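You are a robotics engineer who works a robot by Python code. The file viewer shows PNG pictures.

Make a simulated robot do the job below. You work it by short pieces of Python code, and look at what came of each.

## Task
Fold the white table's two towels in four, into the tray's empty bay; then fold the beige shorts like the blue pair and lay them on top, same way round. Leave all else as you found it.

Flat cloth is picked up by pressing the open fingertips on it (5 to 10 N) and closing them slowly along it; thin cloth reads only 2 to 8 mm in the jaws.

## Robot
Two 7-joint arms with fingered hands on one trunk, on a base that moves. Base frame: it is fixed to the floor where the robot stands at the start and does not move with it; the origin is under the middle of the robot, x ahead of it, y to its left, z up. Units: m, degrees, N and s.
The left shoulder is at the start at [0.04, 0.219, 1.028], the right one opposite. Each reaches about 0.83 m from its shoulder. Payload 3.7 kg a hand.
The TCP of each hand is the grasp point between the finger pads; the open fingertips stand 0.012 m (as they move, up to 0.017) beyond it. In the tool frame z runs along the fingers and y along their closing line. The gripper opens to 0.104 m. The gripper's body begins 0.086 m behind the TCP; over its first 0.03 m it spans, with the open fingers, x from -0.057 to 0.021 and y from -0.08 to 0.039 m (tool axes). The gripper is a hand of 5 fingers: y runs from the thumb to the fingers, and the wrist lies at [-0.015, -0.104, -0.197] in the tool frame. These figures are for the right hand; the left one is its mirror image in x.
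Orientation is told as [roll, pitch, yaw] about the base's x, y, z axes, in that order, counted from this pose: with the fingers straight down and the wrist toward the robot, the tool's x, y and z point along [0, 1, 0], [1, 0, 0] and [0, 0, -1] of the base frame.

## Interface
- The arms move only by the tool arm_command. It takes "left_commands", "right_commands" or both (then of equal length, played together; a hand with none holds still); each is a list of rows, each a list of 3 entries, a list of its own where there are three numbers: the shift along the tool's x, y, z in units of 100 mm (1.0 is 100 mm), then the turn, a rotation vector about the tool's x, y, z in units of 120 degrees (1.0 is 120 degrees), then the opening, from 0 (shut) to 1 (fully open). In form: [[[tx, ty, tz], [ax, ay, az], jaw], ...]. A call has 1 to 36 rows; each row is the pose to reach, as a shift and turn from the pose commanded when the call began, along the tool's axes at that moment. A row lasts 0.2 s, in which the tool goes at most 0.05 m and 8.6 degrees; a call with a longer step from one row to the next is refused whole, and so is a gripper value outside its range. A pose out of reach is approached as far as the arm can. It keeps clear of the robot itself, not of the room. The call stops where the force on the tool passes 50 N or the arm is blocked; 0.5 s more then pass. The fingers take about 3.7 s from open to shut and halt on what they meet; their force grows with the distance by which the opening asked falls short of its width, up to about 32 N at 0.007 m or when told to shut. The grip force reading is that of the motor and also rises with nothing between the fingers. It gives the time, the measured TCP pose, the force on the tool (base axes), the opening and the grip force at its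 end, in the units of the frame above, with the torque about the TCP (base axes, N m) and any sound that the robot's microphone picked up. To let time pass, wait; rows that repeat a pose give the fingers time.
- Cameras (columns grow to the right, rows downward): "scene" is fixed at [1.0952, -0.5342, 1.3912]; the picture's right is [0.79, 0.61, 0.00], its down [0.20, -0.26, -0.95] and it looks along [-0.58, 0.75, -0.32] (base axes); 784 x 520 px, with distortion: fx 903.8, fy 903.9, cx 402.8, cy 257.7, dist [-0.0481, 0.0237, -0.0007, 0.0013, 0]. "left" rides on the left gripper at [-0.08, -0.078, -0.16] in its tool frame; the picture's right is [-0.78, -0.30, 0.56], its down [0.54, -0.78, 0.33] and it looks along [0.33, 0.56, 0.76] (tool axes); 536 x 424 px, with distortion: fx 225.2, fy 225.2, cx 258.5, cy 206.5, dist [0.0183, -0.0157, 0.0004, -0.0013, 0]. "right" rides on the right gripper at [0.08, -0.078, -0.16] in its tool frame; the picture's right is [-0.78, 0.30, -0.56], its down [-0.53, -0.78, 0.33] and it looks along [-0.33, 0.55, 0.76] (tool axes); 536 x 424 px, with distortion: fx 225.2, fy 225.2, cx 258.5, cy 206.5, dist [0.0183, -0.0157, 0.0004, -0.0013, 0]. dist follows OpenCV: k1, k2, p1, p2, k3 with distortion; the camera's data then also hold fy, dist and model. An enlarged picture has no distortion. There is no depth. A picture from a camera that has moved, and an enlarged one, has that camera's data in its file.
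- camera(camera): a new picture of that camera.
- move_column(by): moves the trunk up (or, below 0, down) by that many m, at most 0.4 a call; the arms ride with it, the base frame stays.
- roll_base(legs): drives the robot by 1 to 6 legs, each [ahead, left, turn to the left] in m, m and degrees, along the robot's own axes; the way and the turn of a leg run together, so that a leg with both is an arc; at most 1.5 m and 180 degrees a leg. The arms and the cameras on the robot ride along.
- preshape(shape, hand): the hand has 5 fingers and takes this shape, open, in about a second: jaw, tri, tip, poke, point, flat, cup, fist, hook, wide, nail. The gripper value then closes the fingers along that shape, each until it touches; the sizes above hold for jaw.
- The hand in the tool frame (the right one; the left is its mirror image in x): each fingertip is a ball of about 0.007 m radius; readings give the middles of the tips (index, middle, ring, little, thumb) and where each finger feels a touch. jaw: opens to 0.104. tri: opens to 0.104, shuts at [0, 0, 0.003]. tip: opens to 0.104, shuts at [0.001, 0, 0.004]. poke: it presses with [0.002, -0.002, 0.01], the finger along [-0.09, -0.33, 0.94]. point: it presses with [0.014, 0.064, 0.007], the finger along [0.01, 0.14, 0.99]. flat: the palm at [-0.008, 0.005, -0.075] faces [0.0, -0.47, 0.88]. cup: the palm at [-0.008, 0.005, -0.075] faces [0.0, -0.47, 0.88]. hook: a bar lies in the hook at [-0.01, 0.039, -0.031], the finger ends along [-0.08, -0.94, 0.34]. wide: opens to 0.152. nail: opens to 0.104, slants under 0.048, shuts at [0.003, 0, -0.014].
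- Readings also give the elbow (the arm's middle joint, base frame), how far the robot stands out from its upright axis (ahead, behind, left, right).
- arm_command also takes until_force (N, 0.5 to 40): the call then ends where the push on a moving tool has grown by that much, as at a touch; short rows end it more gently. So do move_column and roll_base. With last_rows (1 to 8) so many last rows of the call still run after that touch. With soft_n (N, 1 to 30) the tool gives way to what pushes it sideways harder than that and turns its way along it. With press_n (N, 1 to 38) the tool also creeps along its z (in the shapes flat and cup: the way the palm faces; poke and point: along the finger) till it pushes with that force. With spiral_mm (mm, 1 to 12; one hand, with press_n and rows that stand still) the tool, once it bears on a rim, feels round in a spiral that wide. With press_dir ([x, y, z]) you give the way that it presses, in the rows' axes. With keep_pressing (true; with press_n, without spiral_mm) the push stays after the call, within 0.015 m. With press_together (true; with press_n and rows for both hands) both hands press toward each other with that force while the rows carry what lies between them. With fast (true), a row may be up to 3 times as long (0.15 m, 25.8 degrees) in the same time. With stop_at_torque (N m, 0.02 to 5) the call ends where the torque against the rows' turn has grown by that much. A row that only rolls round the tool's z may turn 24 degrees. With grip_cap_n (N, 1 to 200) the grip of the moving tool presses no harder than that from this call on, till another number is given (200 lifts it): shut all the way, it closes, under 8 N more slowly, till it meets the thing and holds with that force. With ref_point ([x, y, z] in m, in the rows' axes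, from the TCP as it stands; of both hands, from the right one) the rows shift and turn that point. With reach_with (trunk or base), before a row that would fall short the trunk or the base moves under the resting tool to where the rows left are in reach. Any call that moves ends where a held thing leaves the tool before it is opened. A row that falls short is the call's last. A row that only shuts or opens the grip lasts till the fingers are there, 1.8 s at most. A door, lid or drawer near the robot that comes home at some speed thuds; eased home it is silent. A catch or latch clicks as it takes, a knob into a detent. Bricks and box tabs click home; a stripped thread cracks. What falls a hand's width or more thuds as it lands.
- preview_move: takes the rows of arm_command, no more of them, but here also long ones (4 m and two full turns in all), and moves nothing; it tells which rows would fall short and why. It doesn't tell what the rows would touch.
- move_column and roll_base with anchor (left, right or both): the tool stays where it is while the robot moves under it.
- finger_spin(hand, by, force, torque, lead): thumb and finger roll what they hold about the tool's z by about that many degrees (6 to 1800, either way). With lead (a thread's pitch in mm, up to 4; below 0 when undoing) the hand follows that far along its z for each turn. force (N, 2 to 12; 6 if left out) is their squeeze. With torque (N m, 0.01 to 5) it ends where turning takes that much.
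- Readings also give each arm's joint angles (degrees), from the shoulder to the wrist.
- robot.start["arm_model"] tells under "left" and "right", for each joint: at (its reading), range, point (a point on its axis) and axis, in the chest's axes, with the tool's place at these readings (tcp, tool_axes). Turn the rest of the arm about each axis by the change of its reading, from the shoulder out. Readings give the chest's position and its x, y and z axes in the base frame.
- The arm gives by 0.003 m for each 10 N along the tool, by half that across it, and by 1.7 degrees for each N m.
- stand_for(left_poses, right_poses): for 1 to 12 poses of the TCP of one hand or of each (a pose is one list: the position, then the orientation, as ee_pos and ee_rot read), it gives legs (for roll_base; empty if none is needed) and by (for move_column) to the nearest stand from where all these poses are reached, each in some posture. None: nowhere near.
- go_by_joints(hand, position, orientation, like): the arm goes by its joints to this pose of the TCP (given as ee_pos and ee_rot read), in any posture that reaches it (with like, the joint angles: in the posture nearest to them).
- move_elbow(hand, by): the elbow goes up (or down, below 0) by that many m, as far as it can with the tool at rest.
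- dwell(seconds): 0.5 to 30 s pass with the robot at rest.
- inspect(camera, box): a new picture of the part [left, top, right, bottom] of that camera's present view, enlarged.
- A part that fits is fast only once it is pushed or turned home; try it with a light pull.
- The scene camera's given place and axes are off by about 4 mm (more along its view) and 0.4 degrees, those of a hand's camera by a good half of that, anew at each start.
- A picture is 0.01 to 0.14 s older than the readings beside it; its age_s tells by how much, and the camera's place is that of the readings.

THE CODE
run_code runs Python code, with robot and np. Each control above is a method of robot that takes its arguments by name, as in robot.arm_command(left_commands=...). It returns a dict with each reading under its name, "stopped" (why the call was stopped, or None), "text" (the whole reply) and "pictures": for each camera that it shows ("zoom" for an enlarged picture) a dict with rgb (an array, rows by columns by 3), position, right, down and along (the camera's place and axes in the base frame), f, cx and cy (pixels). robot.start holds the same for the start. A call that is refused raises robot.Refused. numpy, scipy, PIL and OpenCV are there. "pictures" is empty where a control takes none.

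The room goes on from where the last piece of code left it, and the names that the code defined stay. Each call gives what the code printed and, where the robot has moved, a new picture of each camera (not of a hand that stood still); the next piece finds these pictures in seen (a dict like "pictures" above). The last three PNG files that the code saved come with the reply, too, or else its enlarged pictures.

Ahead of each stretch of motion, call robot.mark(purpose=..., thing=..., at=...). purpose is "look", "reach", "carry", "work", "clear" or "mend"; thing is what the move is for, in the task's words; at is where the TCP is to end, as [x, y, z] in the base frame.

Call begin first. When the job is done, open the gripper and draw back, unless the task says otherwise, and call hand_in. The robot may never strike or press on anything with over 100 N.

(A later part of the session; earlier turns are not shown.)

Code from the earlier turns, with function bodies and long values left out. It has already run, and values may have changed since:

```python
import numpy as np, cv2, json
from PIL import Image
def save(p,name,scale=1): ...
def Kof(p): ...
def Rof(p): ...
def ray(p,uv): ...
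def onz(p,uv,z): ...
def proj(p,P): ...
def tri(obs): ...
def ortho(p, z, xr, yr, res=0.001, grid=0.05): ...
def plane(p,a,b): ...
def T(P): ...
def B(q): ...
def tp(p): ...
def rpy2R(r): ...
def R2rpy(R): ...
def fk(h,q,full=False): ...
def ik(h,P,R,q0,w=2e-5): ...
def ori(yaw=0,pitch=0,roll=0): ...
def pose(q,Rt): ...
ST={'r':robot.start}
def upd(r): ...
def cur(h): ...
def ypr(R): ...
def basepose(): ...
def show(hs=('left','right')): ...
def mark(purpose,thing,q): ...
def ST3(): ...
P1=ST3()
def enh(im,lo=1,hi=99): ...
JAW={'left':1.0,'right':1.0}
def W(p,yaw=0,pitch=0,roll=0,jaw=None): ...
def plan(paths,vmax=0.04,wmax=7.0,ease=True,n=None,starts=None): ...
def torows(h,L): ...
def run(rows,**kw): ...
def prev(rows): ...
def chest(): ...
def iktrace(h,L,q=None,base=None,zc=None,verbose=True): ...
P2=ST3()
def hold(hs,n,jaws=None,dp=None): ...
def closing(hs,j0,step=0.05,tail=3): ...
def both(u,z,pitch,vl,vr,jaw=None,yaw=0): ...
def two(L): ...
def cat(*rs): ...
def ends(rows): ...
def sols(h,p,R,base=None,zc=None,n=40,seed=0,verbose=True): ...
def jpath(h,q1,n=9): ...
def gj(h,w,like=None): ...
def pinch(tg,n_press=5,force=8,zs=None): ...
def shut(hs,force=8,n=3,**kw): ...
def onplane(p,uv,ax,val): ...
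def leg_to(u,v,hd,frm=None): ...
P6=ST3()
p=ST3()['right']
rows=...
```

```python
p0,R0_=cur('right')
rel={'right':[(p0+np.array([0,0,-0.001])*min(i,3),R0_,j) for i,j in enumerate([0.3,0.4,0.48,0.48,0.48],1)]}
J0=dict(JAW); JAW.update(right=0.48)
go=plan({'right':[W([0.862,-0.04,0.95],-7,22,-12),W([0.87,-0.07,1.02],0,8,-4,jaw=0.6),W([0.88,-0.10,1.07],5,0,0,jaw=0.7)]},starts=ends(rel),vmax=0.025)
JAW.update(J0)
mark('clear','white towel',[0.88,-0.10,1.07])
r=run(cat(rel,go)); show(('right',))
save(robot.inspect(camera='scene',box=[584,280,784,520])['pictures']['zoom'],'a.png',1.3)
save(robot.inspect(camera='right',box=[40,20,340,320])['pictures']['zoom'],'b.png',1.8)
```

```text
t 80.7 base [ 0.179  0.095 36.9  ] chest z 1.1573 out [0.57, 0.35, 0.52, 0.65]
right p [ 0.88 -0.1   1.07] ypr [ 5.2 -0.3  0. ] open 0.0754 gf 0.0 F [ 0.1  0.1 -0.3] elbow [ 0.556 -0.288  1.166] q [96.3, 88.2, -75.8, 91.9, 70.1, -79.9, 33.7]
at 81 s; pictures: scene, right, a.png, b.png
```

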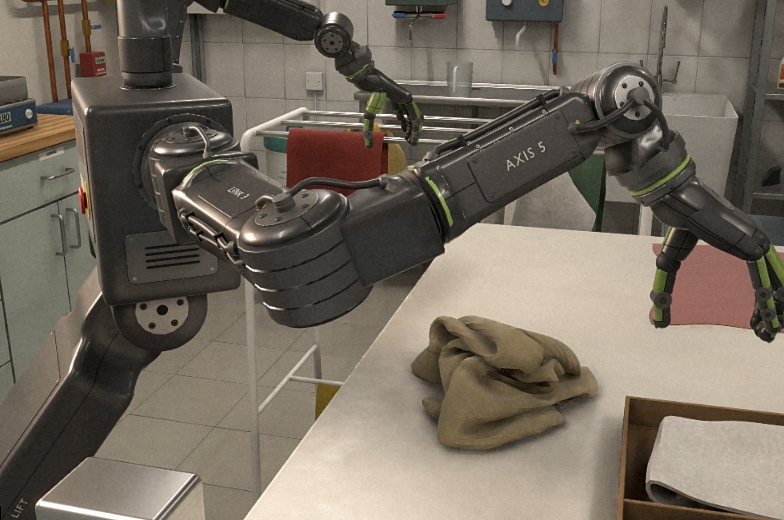

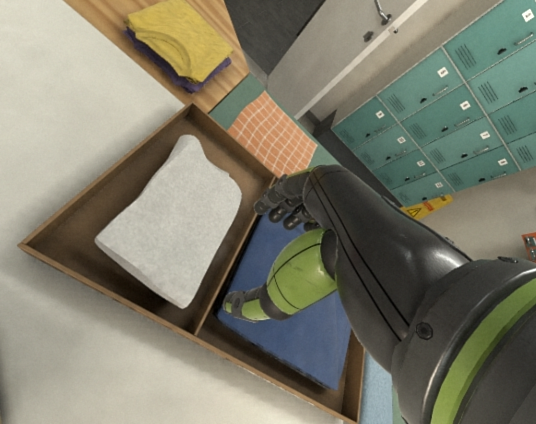

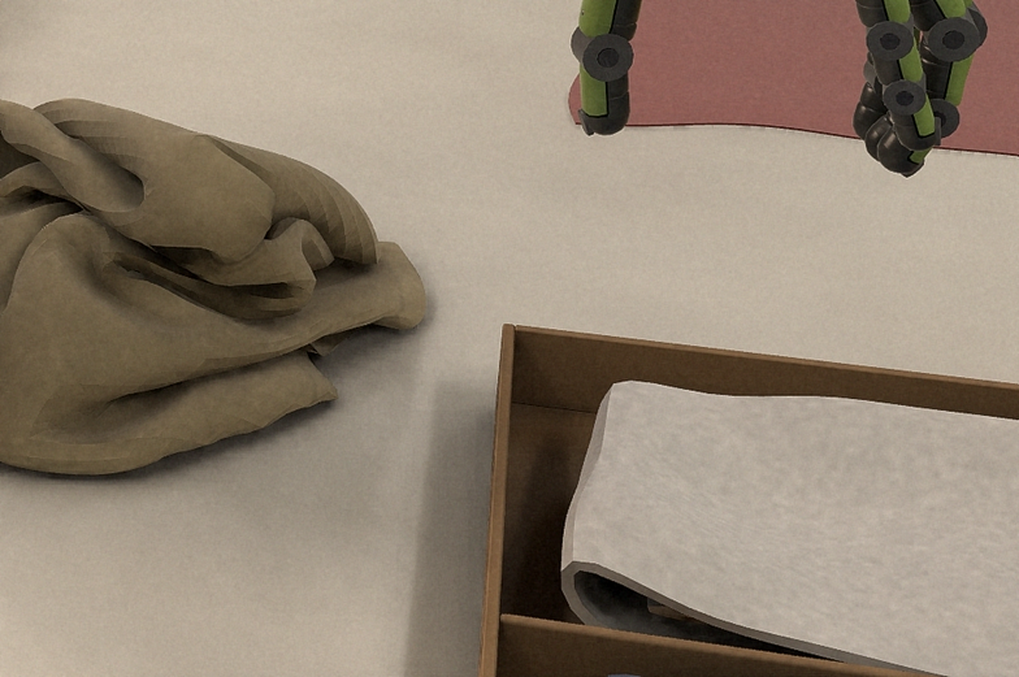

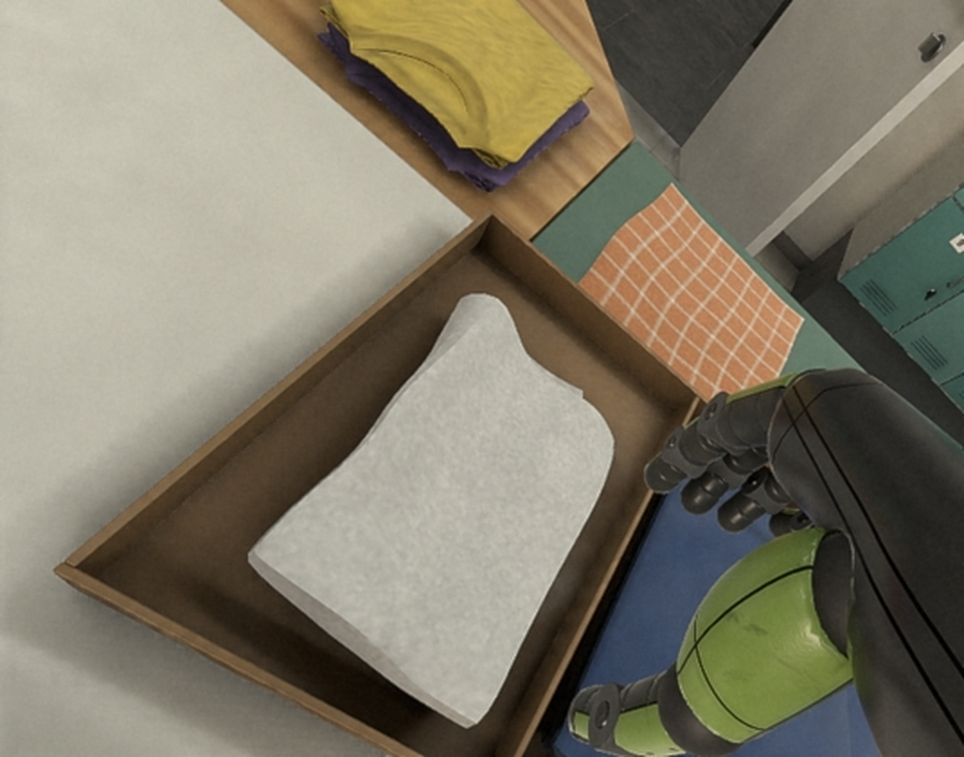

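```python
zc=tp(robot.inspect(camera='right',box=[70,110,270,330])['pictures']['zoom'])
zd=tp(robot.inspect(camera='scene',box=[584,280,784,520])['pictures']['zoom'])
p=ST3()['right']
print(tri([(p,(95,239)),(zd,(612/1.3,384/1.3))]),tri([(p,(187,305)),(zd,(570/1.3,563/1.3))]))
Image.fromarray(ortho(zc,0.89,(0.78,1.18),(-0.2,0.12),res=0.0005)).save('a.png')
save(zc,'b.png',1.8)
save(robot.inspect(camera='scene',box=[630,440,784,520])['pictures']['zoom'],'c.png',1.3)
```

```text
(array([0.854, 0.019, 0.895]), [0.000545536581705234, 0.000545536581705128]) (array([ 0.839, -0.122,  0.898]), [0.002261279900348381, 0.0022612799003484314])
at 81 s; pictures: a.png, b.png, c.png
```

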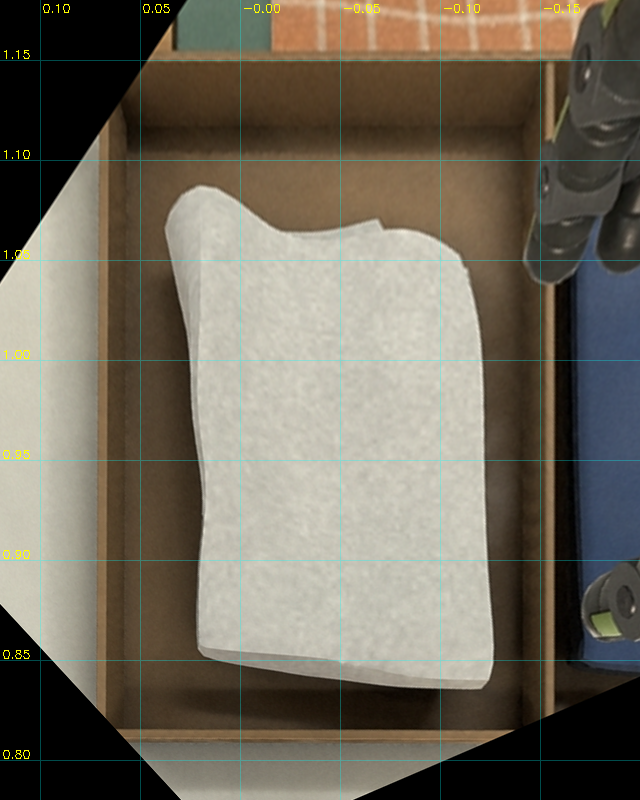

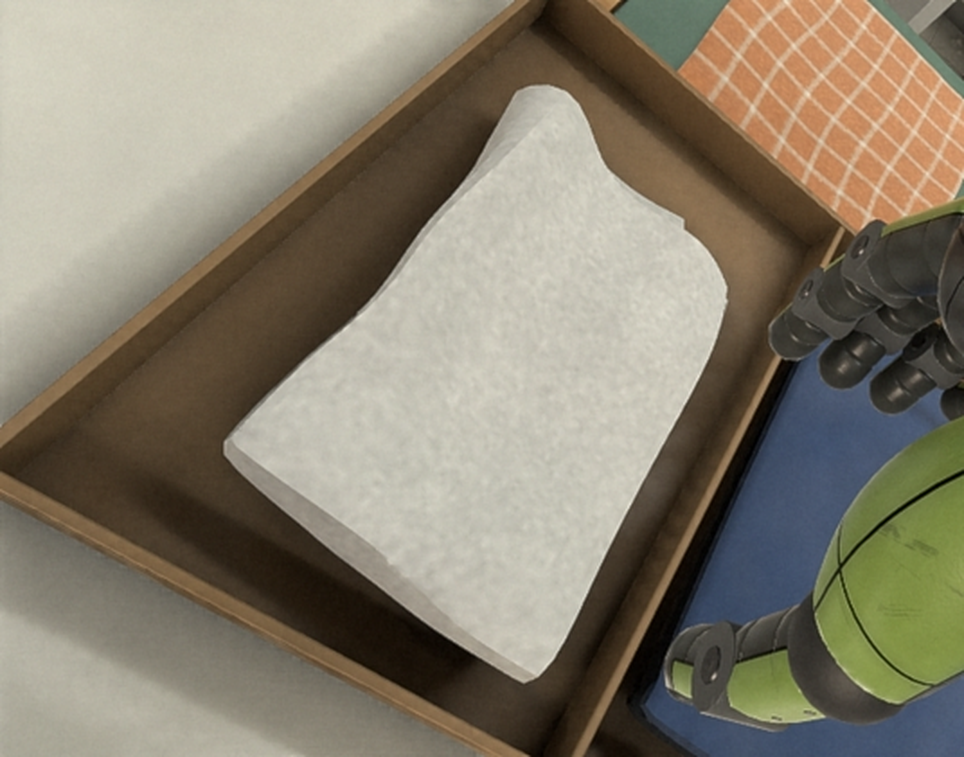

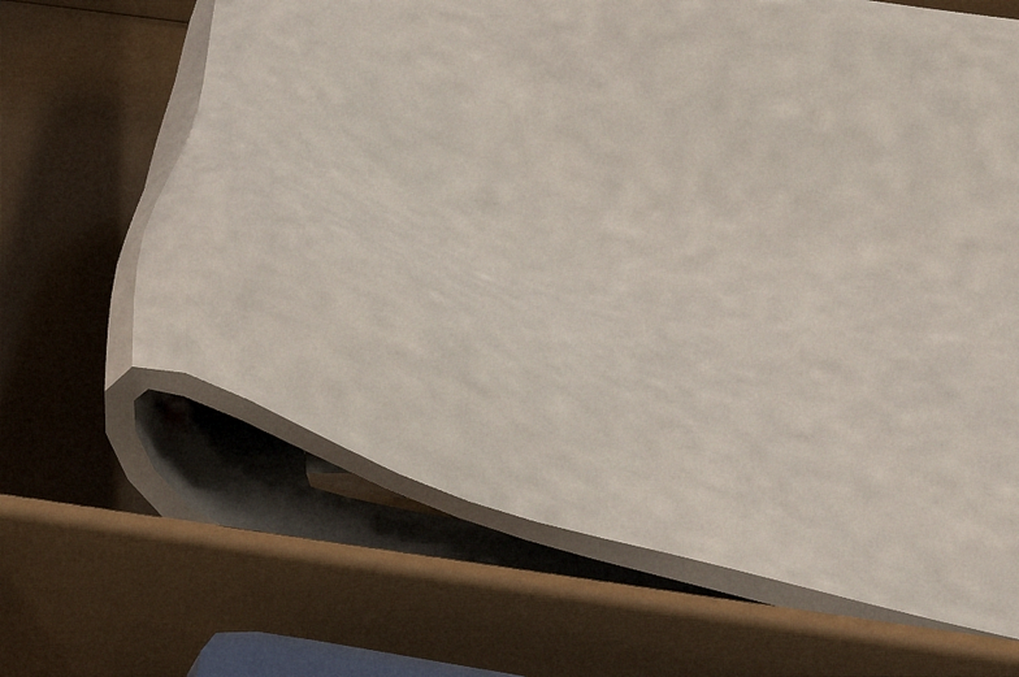

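```python
LEFT=(0.188,0.55,0)
mark('reach','red towel',[0.85,0.46,0.89])
r=upd(robot.roll_base(legs=[leg_to(*LEFT)])); show()
rows=plan({'left':[W([0.76,0.84,1.04],0,-2,jaw=0.45),W([0.83,0.79,0.97],0,-4,jaw=0.45),W([0.855,0.775,0.90],0,-6,jaw=0.45)],
           'right':[W([0.72,0.22,1.07],-10,0,jaw=0.45),W([0.82,0.42,0.98],0,-4,jaw=0.45),W([0.85,0.46,0.90],0,-6,jaw=0.45)]},vmax=0.04)
prev(rows)
for h in rows: iktrace(h,rows[h][2::4]+[rows[h][-1]])
```

```text
t 83.3 base [ 0.187  0.555 -0.2  ] chest z 1.1572 out [0.58, 0.35, 0.52, 0.65]
left p [0.69  0.919 1.059] ypr [-0.5 -0.1 -0.1] open 0.0711 gf 0.1 F [-0.1  0.2  0.2] elbow [0.317 1.001 1.361] q [-18.3, 133.6, 7.3, 105.4, 109.1, -32.8, 30.3]
right p [ 0.625 -0.024  1.071] ypr [-32.2  -0.1  -0.1] open 0.0754 gf 0.0 F [ 0.3 -0.3  0.1] elbow [0.251 0.019 1.166] q [96.3, 88.4, -75.8, 92.0, 70.1, -79.8, 33.8]
18 rows; left hand would fall short: row 15, 16, 17, 18 (row 15: joint 1, 2 at its end (1 is at the shoulder); short by 0.011 m and 0.0 degrees; another posture of the arm reaches the last pose; with reach_with the robot looks for a place from which the rows are in reach)
left fingertips at the last pose, as now bent (base frame): [[0.52, 1.059, 0.892], [0.514, 1.075, 0.892], [0.507, 1.091, 0.896], [0.504, 1.106, 0.909], [0.438, 1.031, 0.902]]
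right fingertips at the last pose, as now bent (base frame): [[0.636, 0.779, 0.891], [0.644, 0.764, 0.891], [0.65, 0.748, 0.895], [0.658, 0.735, 0.908], [0.559, 0.739, 0.901]]
left [0.711 0.892 1.057] [-0. -1. -0.] err 0.000 [-24. 138.  11. 103. 111. -32.  33.] elb [0.35 0.98 1.37]
left [0.75  0.849 1.044] [-0. -2. -0.] err 0.000 [-35. 145.  20.  96. 111. -33.  39.] elb [0.4  0.95 1.36]
left [0.792 0.815 1.018] [ 0. -3.  0.] err 0.000 [-50. 145.  36.  86. 103. -40.  43.] elb [0.45 0.95 1.32]
left [0.834 0.788 0.963] [ 0. -4.  0.] err 0.017 [-64. 145.  47.  79.  92. -40.  47.] elb [0.48 0.94 1.26]
left [0.855 0.775 0.9  ] [ 0. -6.  0.] err 0.059 [-64. 145.  38.  84.  85. -27.  57.] elb [0.48 0.95 1.26]
right [0.652 0.053 1.071] [-25.  -0.  -0.] err 0.000 [ 96.  83. -76.  99.  70. -81.  40.] elb [0.28 0.02 1.17]
right [0.706 0.188 1.07 ] [-13.  -0.  -0.] err 0.000 [ 96.  68. -77. 103.  69. -82.  46.] elb [0.36 0.05 1.18]
right [0.766 0.32  1.046] [-5. -2. -0.] err 0.000 [ 94.  46. -80.  93.  66. -81.  52.] elb [0.46 0.12 1.18]
right [0.825 0.427 0.971] [ 0. -4.  0.] err 0.000 [ 88.  26. -83.  73.  62. -73.  49.] elb [0.52 0.21 1.15]
right [0.85 0.46 0.9 ] [ 0. -6.  0.] err 0.000 [ 83.  16. -85.  59.  60. -66.  47.] elb [0.54 0.27 1.12]
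at 83 s; pictures: scene, right, left
```

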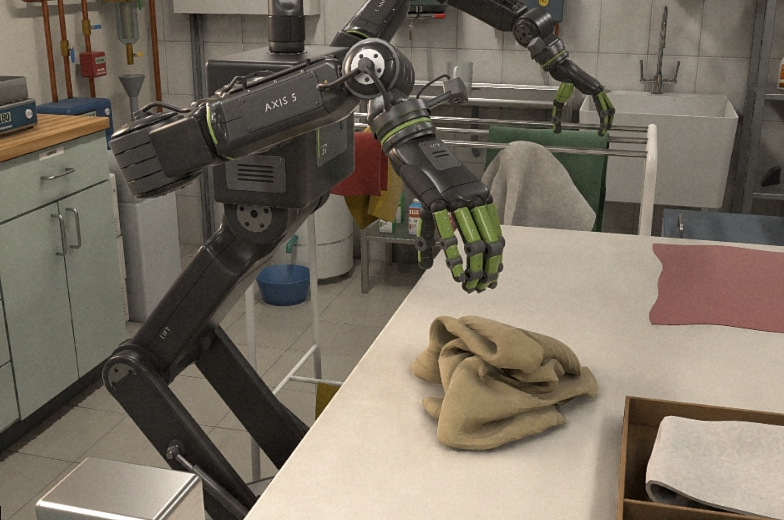

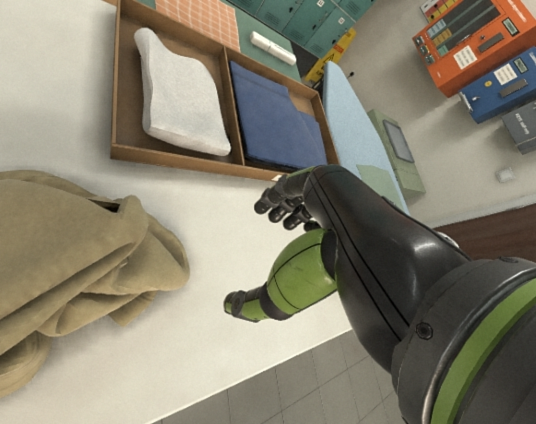

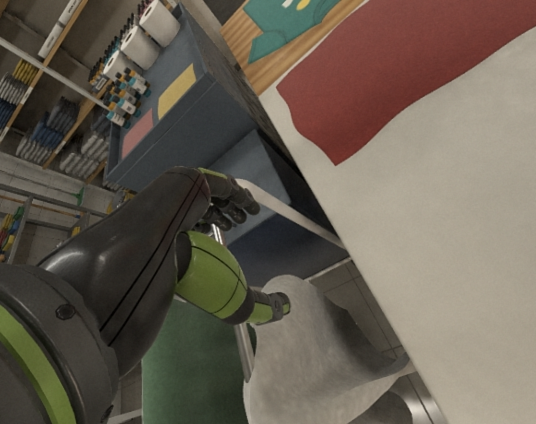

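```python
PA=ST3()
zA=tp(robot.inspect(camera='right',box=[215,45,345,185])['pictures']['zoom']); save(zA,'a.png',2)
zB=tp(robot.inspect(camera='right',box=[0,150,220,410])['pictures']['zoom']); save(zB,'b.png',2)
zC=tp(robot.inspect(camera='right',box=[100,10,250,175])['pictures']['zoom']); save(zC,'c.png',1.6)
tl=W([0.83,0.785,0.97],0,-4)
q1=iktrace('left',[tl],q=[88,32,-83,73,62,-73,49])
jpath('left',q1)
```

```text
left [0.83  0.785 0.97 ] [ 0. -4.  0.] err 0.000 [ 87.  38. -82.  74.  66. -69.  39.] elb [0.49 0.96 1.15]
0.0 [0.69  0.918 1.06 ] [-1. -0. -0.] elb [0.32  1.003 1.36 ] wr [0.586 0.934 1.257]
0.12 [0.671 1.016 1.068] [12.  3. -4.] elb [0.267 1.046 1.32 ] wr [0.553 1.021 1.257]
0.25 [0.651 1.074 1.037] [ 21.   2. -11.] elb [0.237 1.076 1.262] wr [0.528 1.081 1.224]
0.38 [0.648 1.087 0.985] [ 25.  -2. -16.] elb [0.236 1.091 1.196] wr [0.528 1.107 1.172]
0.5 [0.67  1.057 0.933] [ 24.  -6. -20.] elb [0.265 1.091 1.138] wr [0.558 1.097 1.123]
0.62 [0.708 0.996 0.901] [ 19.  -9. -22.] elb [0.316 1.076 1.099] wr [0.608 1.053 1.093]
0.75 [0.752 0.921 0.896] [ 12. -10. -19.] elb [0.379 1.047 1.086] wr [0.665 0.983 1.093]
0.88 [0.794 0.847 0.92 ] [  5.  -8. -12.] elb [0.442 1.006 1.103] wr [0.713 0.895 1.123]
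1.0 [0.83  0.785 0.97 ] [ 0. -4.  0.] elb [0.492 0.955 1.146] wr [0.74  0.8   1.174]
at 83 s; pictures: a.png, b.png, c.png
```

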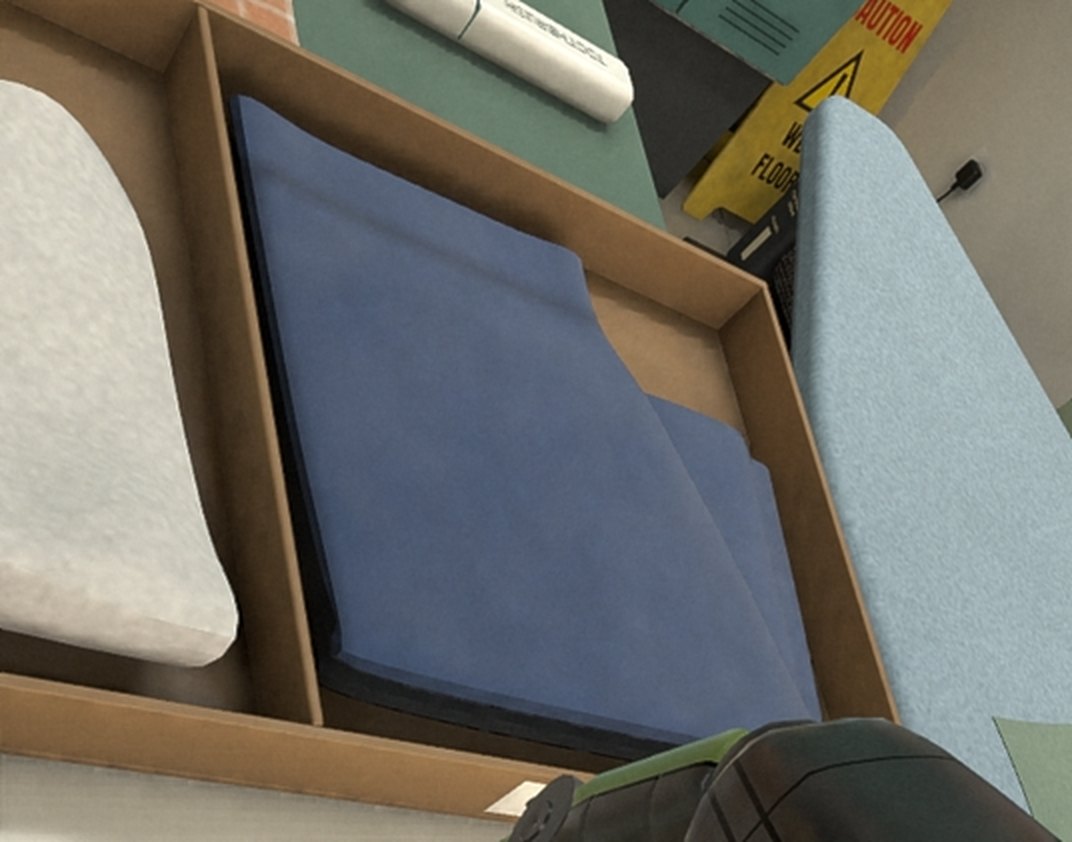

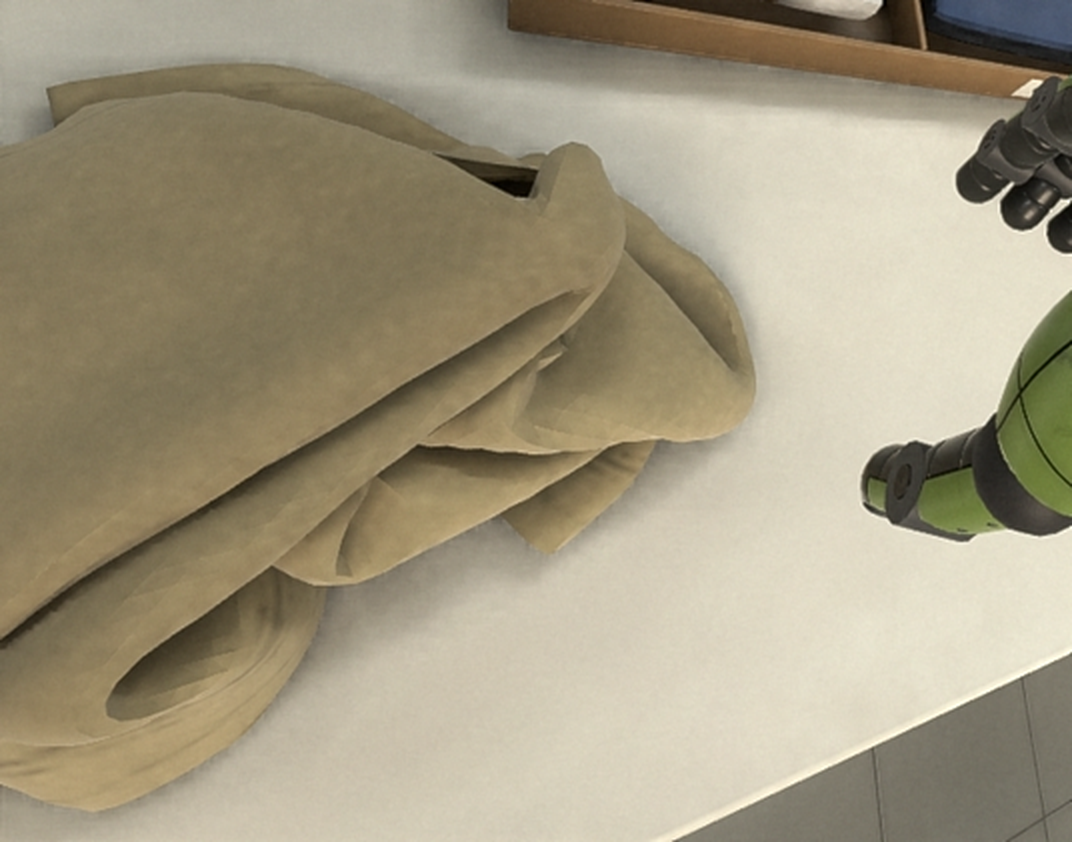

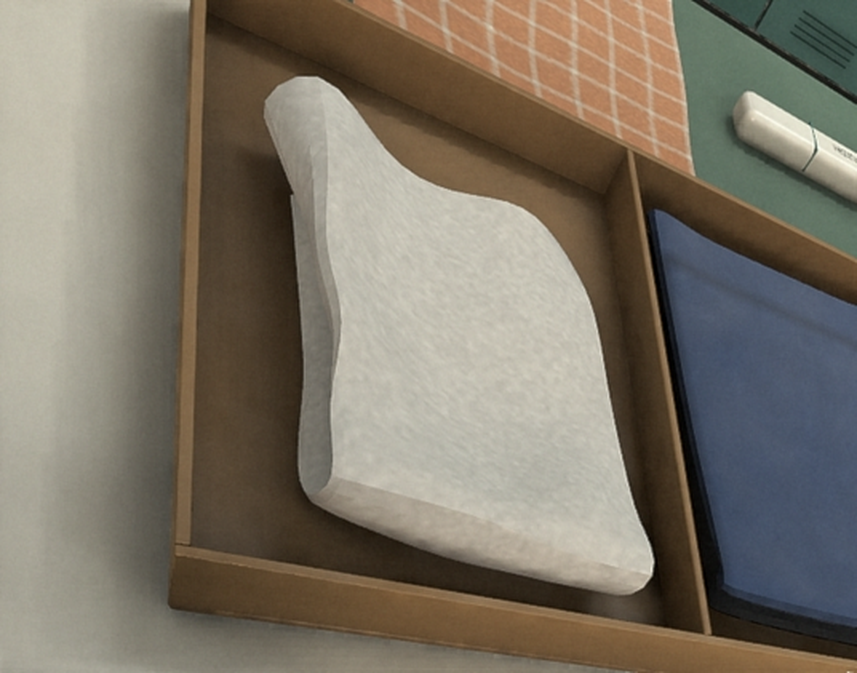

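```python
zCT=zC
print('bottom-left corner',onz(zCT,(291/1.6,195/1.6),0.868),'top',onz(zCT,(266/1.6,110/1.6),0.895))
def jeval(h,q0,q1,n=17):
    c,Rc=chest(); L=[]
    for s in np.linspace(0,1,n):
        q=np.array(q0)+(np.array(q1)-np.array(q0))*s; p,R,pts=fk(h,q,True)
        L.append((Rc@p+c,Rc@pts[3]+c))
    P=np.array([a[0] for a in L]);E=np.array([a[1] for a in L])
    return P,E
q0=ST['r']['left_joint angles']
for tpos in ([0.75,0.80,1.15],[0.72,0.85,1.2],[0.70,0.92,1.15],[0.66,0.95,1.15],[0.75,0.80,1.25]):
    for like in ([120,50,-110,100,80,-50,40],[90,50,-75,95,80,-70,30],[60,70,-45,100,80,-70,20]):
        q1=iktrace('left',[W(tpos)],q=like,verbose=False)
        P,E=jeval('left',q0,q1)
        print(tpos,q1.round(),'minz',P[:,2].min().round(3),'maxv',P[:,1].max().round(3),'elbow minz',E[:,2].min().round(3))
```

```text
bottom-left corner [1.036 0.029 0.868] top [1.048 0.042 0.895]
[0.75, 0.8, 1.15] [ 128.   47. -110.   90.   90.  -71.   44.] minz 1.006 maxv 1.052 elbow minz 1.143
[0.75, 0.8, 1.15] [105.  47. -75.  90.  75. -88.  42.] minz 1.02 maxv 1.053 elbow minz 1.129
[0.75, 0.8, 1.15] [ 91.  43. -54.  90.  64. -99.  38.] minz 1.024 maxv 1.051 elbow minz 1.108
[0.72, 0.85, 1.2] [ 134.   53. -107.   89.   94.  -78.   36.] minz 1.037 maxv 1.06 elbow minz 1.153
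[0.72, 0.85, 1.2] [110.  53. -72.  89.  79. -94.  35.] minz 1.056 maxv 1.058 elbow minz 1.142
[0.72, 0.85, 1.2] [  97.   48.  -51.   89.   69. -104.   32.] minz 1.06 maxv 1.057 elbow minz 1.126
[0.7, 0.92, 1.15] [ 132.   66. -109.   95.   90.  -76.   29.] minz 1.034 maxv 1.071 elbow minz 1.16
[0.7, 0.92, 1.15] [103.  66. -70.  95.  80. -88.  28.] minz 1.058 maxv 1.064 elbow minz 1.152
[0.7, 0.92, 1.15] [ 86.  61. -46.  95.  71. -98.  26.] minz 1.06 maxv 1.057 elbow minz 1.133
[0.66, 0.95, 1.15] [ 134.   74. -106.  100.   90.  -80.   26.] minz 1.052 maxv 1.074 elbow minz 1.164
[0.66, 0.95, 1.15] [102.  74. -68. 100.  83. -90.  26.] minz 1.06 maxv 1.06 elbow minz 1.161
[0.66, 0.95, 1.15] [ 82.  69. -42. 100.  76. -98.  24.] minz 1.06 maxv 1.047 elbow minz 1.144
[0.75, 0.8, 1.25] [ 134.   40. -105.   75.   98.  -81.   34.] minz 1.031 maxv 1.068 elbow minz 1.142
[0.75, 0.8, 1.25] [116.  40. -74.  75.  79. -96.  34.] minz 1.05 maxv 1.073 elbow minz 1.13
[0.75, 0.8, 1.25] [ 106.   36.  -56.   75.   67. -105.   31.] minz 1.058 maxv 1.075 elbow minz 1.118
at 83 s; pictures: none, as the robot has not moved
```

```python
X,e=tri([(P1['scene'],(652,131)),(P1['left'],(243,175)),(P2['left'],(45,190))]); print(X,e)
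X2,e2=tri([(P6['left'],(222,33)),(P1['scene'],(652,131))]); print(X2,e2)
tl=W([0.70,0.90,1.16]); q1=iktrace('left',[tl],q=[103,66,-70,95,80,-88,28])
P,E=jeval('left',q0,q1); print(P[:,2].min(),E[:,2].min())
if max(X[2],X2[2])<1.01:
    mark('reach','red towel',[0.855,0.775,0.89])
    r=gj('left',tl,q1); show()
```

```text
[0.82  0.955 1.017] [0.028680564540990584, 0.011494541098404936, 0.01847010443576051]
[0.824 0.968 1.024] [0.018433961114296866, 0.01843396111429678]
left [0.7  0.9  1.16] [ 0. -0.  0.] err 0.000 [104.  63. -70.  96.  80. -90.  31.] elb [0.39 1.05 1.2 ]
1.058479482817813 1.150457231912282
at 83 s; pictures: none, as the robot has not moved
```

```python
rows=plan({'left':[W([0.69,0.91,1.11],0,0,jaw=0.45),W([0.68,0.90,1.16],0,0,jaw=0.45)],
           'right':[W([0.72,0.22,1.07],-10,0,jaw=0.45),W([0.82,0.43,0.99],0,-4,jaw=0.45)]},vmax=0.04)
mark('reach','red towel',[0.85,0.46,0.89])
r=run(rows); show()
q0=ST['r']['left_joint angles']
tl=W([0.74,0.86,1.14]); q1=iktrace('left',[tl],q=[122,56,-103,92,86,-74,36])
P,E=jeval('left',q0,q1); print(np.hstack([P,E])[::2])
```

```text
t 87.4 base [ 0.187  0.555 -0.2  ] chest z 1.1569 out [0.7, 0.35, 0.52, 0.42]
left p [0.679 0.898 1.16 ] ypr [-0.2 -0.1  0.1] open 0.0467 gf 0.0 F [0.  0.1 0. ] elbow [0.293 1.002 1.369] q [-11.8, 132.8, 18.9, 100.3, 115.7, -51.3, 26.7]
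right p [0.82  0.428 0.989] ypr [ 0.  -4.2  0.1] open 0.0479 gf 0.0 F [-0.1  0.4  0.3] elbow [0.517 0.21  1.159] q [89.7, 26.7, -82.1, 74.9, 63.2, -75.2, 49.5]
left [0.74 0.86 1.14] [ 0. -0.  0.] err 0.000 [ 123.   56. -102.   91.   87.  -74.   36.] elb [0.4  1.03 1.26]
[[0.679 0.897 1.161 0.296 1.001 1.369]
 [0.646 0.994 1.171 0.237 1.038 1.334]
 [0.62  1.048 1.145 0.204 1.066 1.28 ]
 [0.617 1.058 1.104 0.203 1.083 1.223]
 [0.638 1.03  1.069 0.231 1.091 1.177]
 [0.67  0.98  1.055 0.278 1.088 1.155]
 [0.702 0.924 1.064 0.331 1.075 1.162]
 [0.725 0.88  1.093 0.374 1.054 1.199]
 [0.74  0.86  1.14  0.396 1.025 1.258]]
at 87 s; pictures: scene, right, left
```

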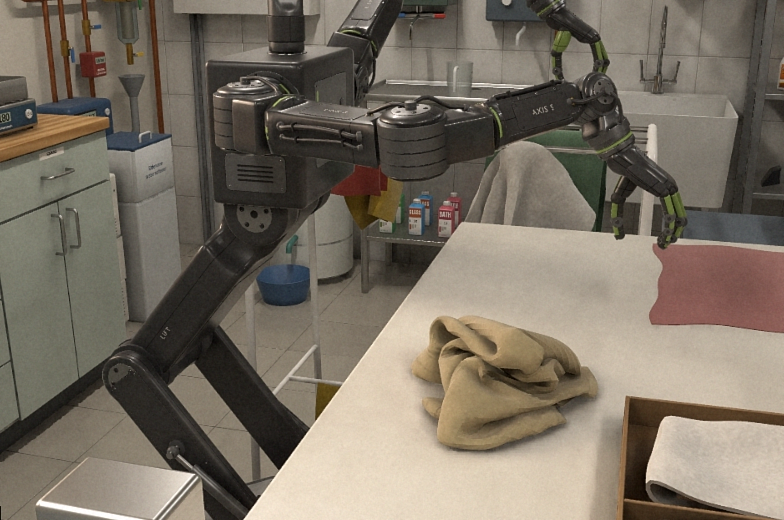

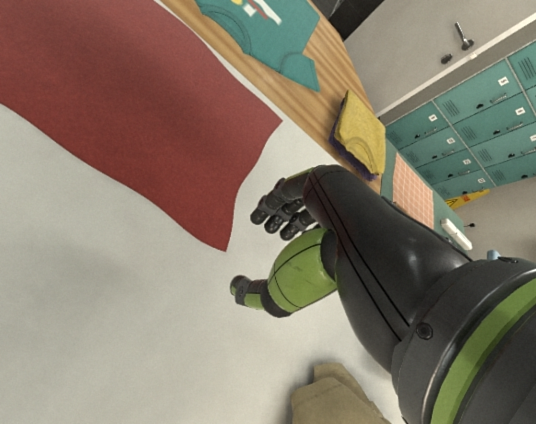

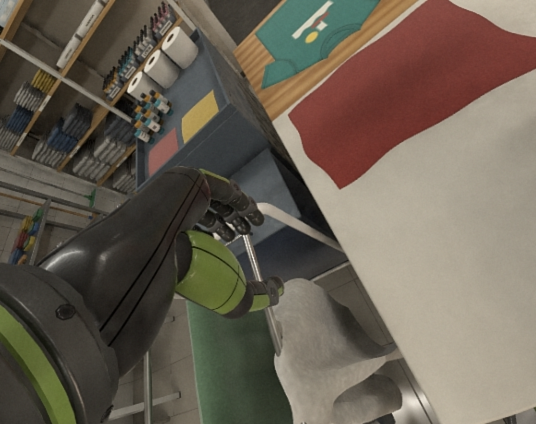

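```python
tl=W([0.70,0.90,1.20]); q1=iktrace('left',[tl],q=[112,63,-75,92,82,-90,31])
P,E=jeval('left',q0,q1); print(P[:,2].min(),E[:,2].min())
if P[:,2].min()>1.09:
    mark('reach','red towel',[0.855,0.775,0.89])
    r=gj('left',tl,q1); show()
    PB=ST3()
    print(onz(PB['right'],(227,251.5),0.857),onz(PB['right'],(283,121),0.857))
    rows=plan({'left':[W([0.80,0.81,1.04],0,-3),W([0.855,0.775,0.90],0,-6,jaw=0.53)],
           'right':[W([0.835,0.445,0.95],0,-5),W([0.85,0.46,0.90],0,-6,jaw=0.53)]},vmax=0.04)
    prev(rows); iktrace('left',rows['left'][2::3]+[rows['left'][-1],W([0.68,0.775,0.875],0,-6),W([0.83,0.78,0.875],0,0),W([0.78,0.78,0.99],0,10),W([0.66,0.78,0.885],0,30)])
```

```text
left [0.7 0.9 1.2] [ 0. -0.  0.] err 0.000 [113.  61. -75.  90.  83. -92.  29.] elb [0.39 1.04 1.23]
1.1067466469596765 1.1566035839234854
t 91.9 base [ 0.187  0.555 -0.2  ] chest z 1.1574 out [0.7, 0.35, 0.56, 0.42]
left p [0.7 0.9 1.2] ypr [-0.1  0.1 -0. ] open 0.0467 gf 0.0 F [ 0.3  0.2 -0.2] elbow [0.392 1.039 1.223] q [109.7, 60.0, -70.4, 90.5, 81.2, -94.3, 28.8]
right p [0.82  0.428 0.989] ypr [ 0.  -4.2  0.1] open 0.0479 gf 0.0 F [-0.1 -0.1 -0.2] elbow [0.517 0.21  1.159] q [89.6, 26.7, -82.1, 74.9, 63.1, -75.1, 49.5]
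[0.847 0.402 0.857] [1.144 0.408 0.857]
11 rows; every row is in reach
left fingertips at the last pose, as now bent (base frame): [[0.508, 1.056, 0.892], [0.501, 1.072, 0.892], [0.496, 1.088, 0.895], [0.493, 1.103, 0.908], [0.45, 1.037, 0.9]]
right fingertips at the last pose, as now bent (base frame): [[0.625, 0.776, 0.893], [0.631, 0.761, 0.893], [0.639, 0.745, 0.897], [0.647, 0.733, 0.909], [0.57, 0.746, 0.901]]
left [0.744 0.857 1.139] [-0. -1. -0.] err 0.000 [103.  54. -74.  90.  77. -87.  34.] elb [0.43 1.02 1.21]
left [0.797 0.812 1.047] [-0. -3. -0.] err 0.000 [ 94.  46. -78.  83.  70. -77.  38.] elb [0.47 0.99 1.18]
left [0.84  0.783 0.944] [ 0. -5.  0.] err 0.000 [ 85.  36. -82.  70.  66. -67.  37.] elb [0.5  0.94 1.14]
left [0.855 0.775 0.9  ] [ 0. -6.  0.] err 0.000 [ 81.  32. -83.  62.  65. -62.  35.] elb [0.51 0.92 1.12]
left [0.68  0.775 0.875] [ 0. -6.  0.] err 0.000 [ 74.  56. -84. 112.  51. -70.  62.] elb [0.42 1.02 1.11]
left [0.83  0.78  0.875] [ 0. -0.  0.] err 0.000 [ 76.  39. -83.  77.  54. -58.  46.] elb [0.48 0.96 1.1 ]
left [0.78 0.78 0.99] [ 0. 10.  0.] err 0.000 [ 83.  51. -79. 103.  49. -68.  57.] elb [0.44 1.01 1.13]
left [0.66  0.78  0.885] [ 0. 30.  0.] err 0.000 [ 54.  66. -86. 132. -11. -66.  93.] elb [0.35 1.05 1.07]
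at 92 s; pictures: scene, left
```

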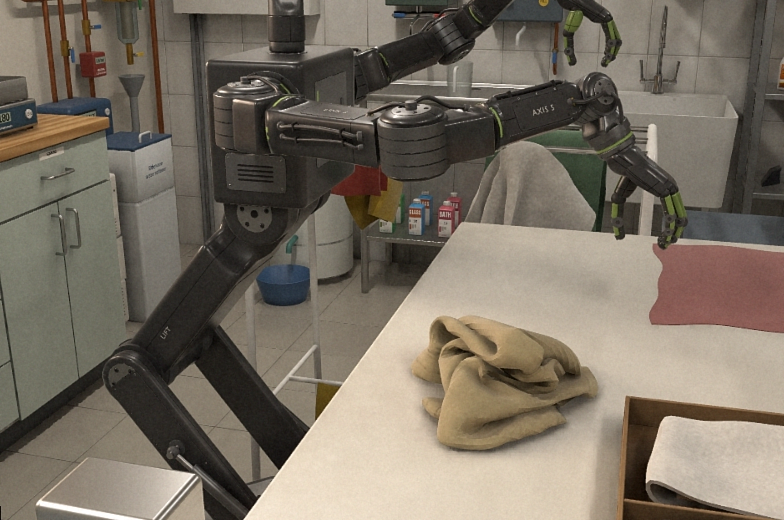

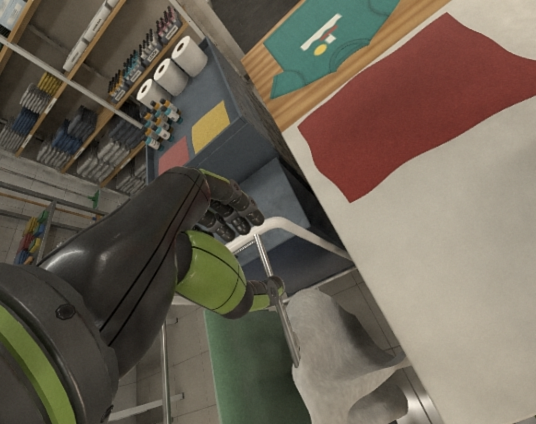

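```python
r=upd(robot.move_elbow(hand='left',by=0.085)); show(('left',))
rows=plan({'left':[W([0.80,0.81,1.04],0,-3),W([0.855,0.775,0.90],0,-6,jaw=0.53)],
           'right':[W([0.835,0.445,0.95],0,-5),W([0.85,0.46,0.90],0,-6,jaw=0.53)]},vmax=0.04)
iktrace('left',rows['left'][2::3]+[rows['left'][-1],W([0.68,0.775,0.875],0,-6),W([0.83,0.78,0.875],0,0),W([0.78,0.78,0.99],0,10),W([0.66,0.75,0.885],0,30)])
r=run(rows); show()
```

```text
t 93.7 base [ 0.187  0.555 -0.2  ] chest z 1.1564 out [0.7, 0.35, 0.55, 0.42]
left p [0.7   0.9   1.199] ypr [-0.1 -0.  -0.2] open 0.0467 gf 0.1 F [-0.1  0.6 -0.5] elbow [0.338 1.031 1.308] q [147.6, 57.1, -124.7, 90.2, 101.4, -73.0, 28.3]
left [0.744 0.857 1.138] [-0. -1. -0.] err 0.000 [ 138.   50. -126.   89.   99.  -64.   35.] elb [0.39 1.01 1.31]
left [0.797 0.812 1.046] [-0. -3. -0.] err 0.000 [ 124.   41. -127.   83.   95.  -53.   41.] elb [0.45 0.97 1.29]
left [0.84  0.783 0.944] [ 0. -5.  0.] err 0.000 [ 109.   31. -127.   70.   94.  -45.   41.] elb [0.5  0.92 1.24]
left [0.855 0.775 0.9  ] [ 0. -6.  0.] err 0.000 [ 102.   27. -127.   62.   95.  -42.   39.] elb [0.52 0.9  1.21]
left [0.68  0.775 0.875] [ 0. -6.  0.] err 0.000 [ 106.   50. -126.  112.   58.  -53.   77.] elb [0.44 1.01 1.21]
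left [0.83  0.78  0.875] [ 0. -0.  0.] err 0.000 [  98.   36. -121.   77.   69.  -41.   58.] elb [0.5  0.94 1.18]
left [0.78 0.78 0.99] [ 0. 10.  0.] err 0.000 [ 111.   49. -117.  103.   56.  -52.   70.] elb [0.44 1.   1.23]
left [0.66  0.75  0.885] [ 0. 30.  0.] err 0.000 [  84.   56. -120.  132.   -9.  -75.  109.] elb [0.42 1.03 1.13]
t 96.3 base [ 0.187  0.555 -0.2  ] chest z 1.1566 out [0.74, 0.35, 0.43, 0.36]
left p [0.855 0.776 0.9  ] ypr [ 0.  -6.1  0.1] open 0.0543 gf 0.1 F [-0.6  0.1  0. ] elbow [0.514 0.905 1.201] q [100.9, 27.8, -123.2, 62.6, 92.0, -44.4, 39.7]
right p [0.85 0.46 0.9 ] ypr [-0.1 -5.9 -0.4] open 0.0543 gf 0.1 F [-0.3 -0.2  0.1] elbow [0.533 0.264 1.117] q [82.1, 16.4, -84.0, 59.2, 59.0, -67.0, 46.9]
at 96 s; pictures: scene, right, left
```

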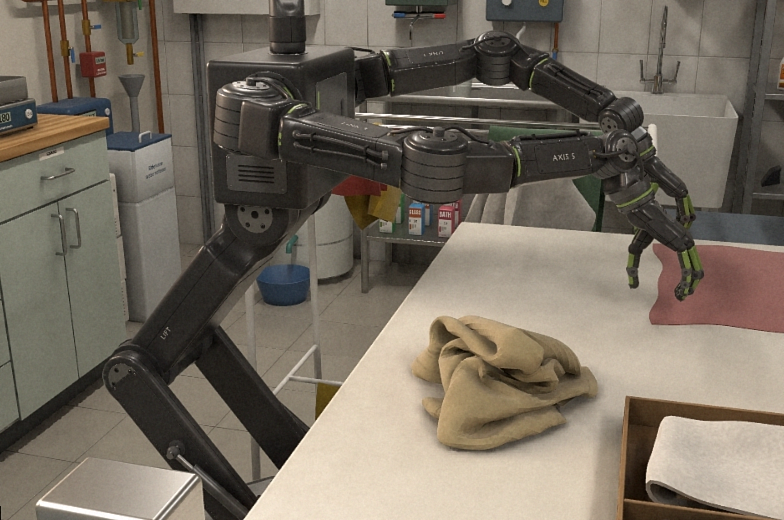

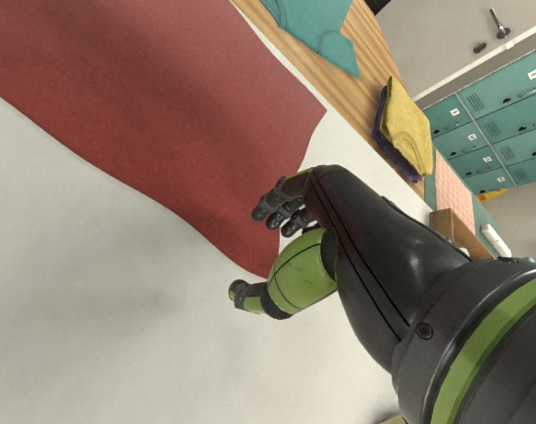

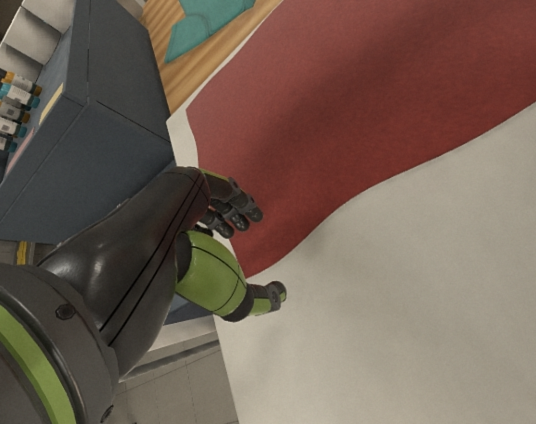

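```python
mark('work','red towel',[0.66,0.46,0.873])
r=pinch({'left':(np.array([0.855,0.776,0.877]),ori(0,-6)),'right':(np.array([0.85,0.46,0.877]),ori(0,-6))},force=4,n_press=4)
ok=all(r[h+'_wrist_force'][2]>2.5 for h in ('left','right'))
if ok:
    rows=plan({h:[(cur(h)[0]+[-0.19,0,0],ori(0,-6),None)] for h in ('left','right')},vmax=0.016)
    r=run(rows,press_n=4); show()
```

```text
t 98.4 base [ 0.187  0.555 -0.2  ] chest z 1.1577 out [0.74, 0.35, 0.43, 0.36]
left p [0.855 0.775 0.875] ypr [ 0.1 -5.6 -0. ] open 0.0547 gf 0.0 F [0.2 0.6 2.5] elbow [0.517 0.903 1.188] q [98.1, 27.2, -123.9, 61.6, 90.1, -41.5, 41.4]
right p [0.85  0.46  0.873] ypr [ 0.1 -5.9 -0.1] open 0.0541 gf 0.1 F [-0.6 -0.7  3. ] elbow [0.531 0.266 1.106] q [80.1, 16.0, -86.2, 57.8, 58.7, -63.2, 47.7]
at 98 s; pictures: scene, right, left
```

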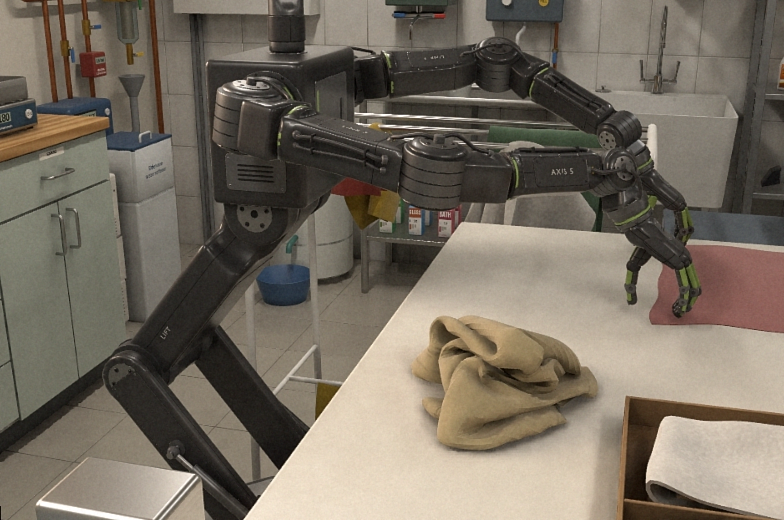

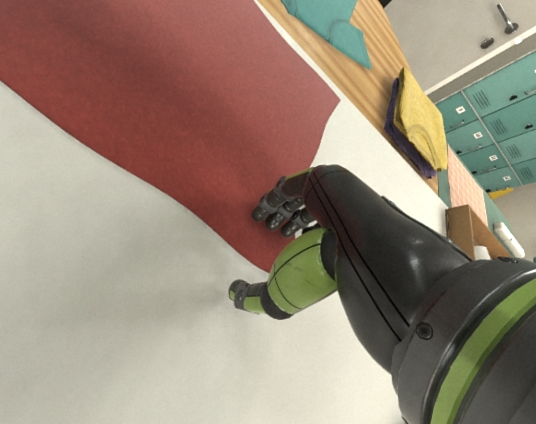

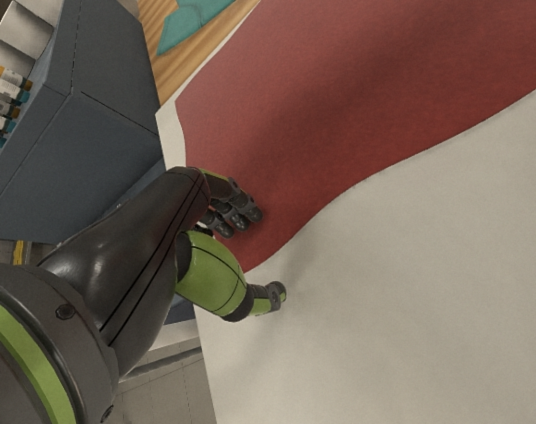

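```python
rows=plan({h:[(cur(h)[0]+[-0.19,0,-0.0005],ori(0,-6),None)] for h in ('left','right')},vmax=0.016)
r=run(rows,press_n=4); show()
```

```text
t 101.7 base [ 0.187  0.555 -0.2  ] chest z 1.1579 out [0.55, 0.35, 0.53, 0.45]
left p [0.664 0.776 0.875] ypr [ 0.1 -6.  -0.1] open 0.0553 gf 0.0 F [ 1.  -0.4  2.7] elbow [0.434 1.01  1.215] q [108.9, 50.9, -129.0, 115.7, 56.0, -52.4, 79.9]
right p [0.659 0.46  0.875] ypr [ 0.  -5.5 -0.1] open 0.0541 gf 0.1 F [1.7 0.1 2.9] elbow [0.485 0.165 1.089] q [74.8, 35.9, -86.7, 112.9, 45.6, -82.6, 78.5]
at 102 s; pictures: scene, right, left
```

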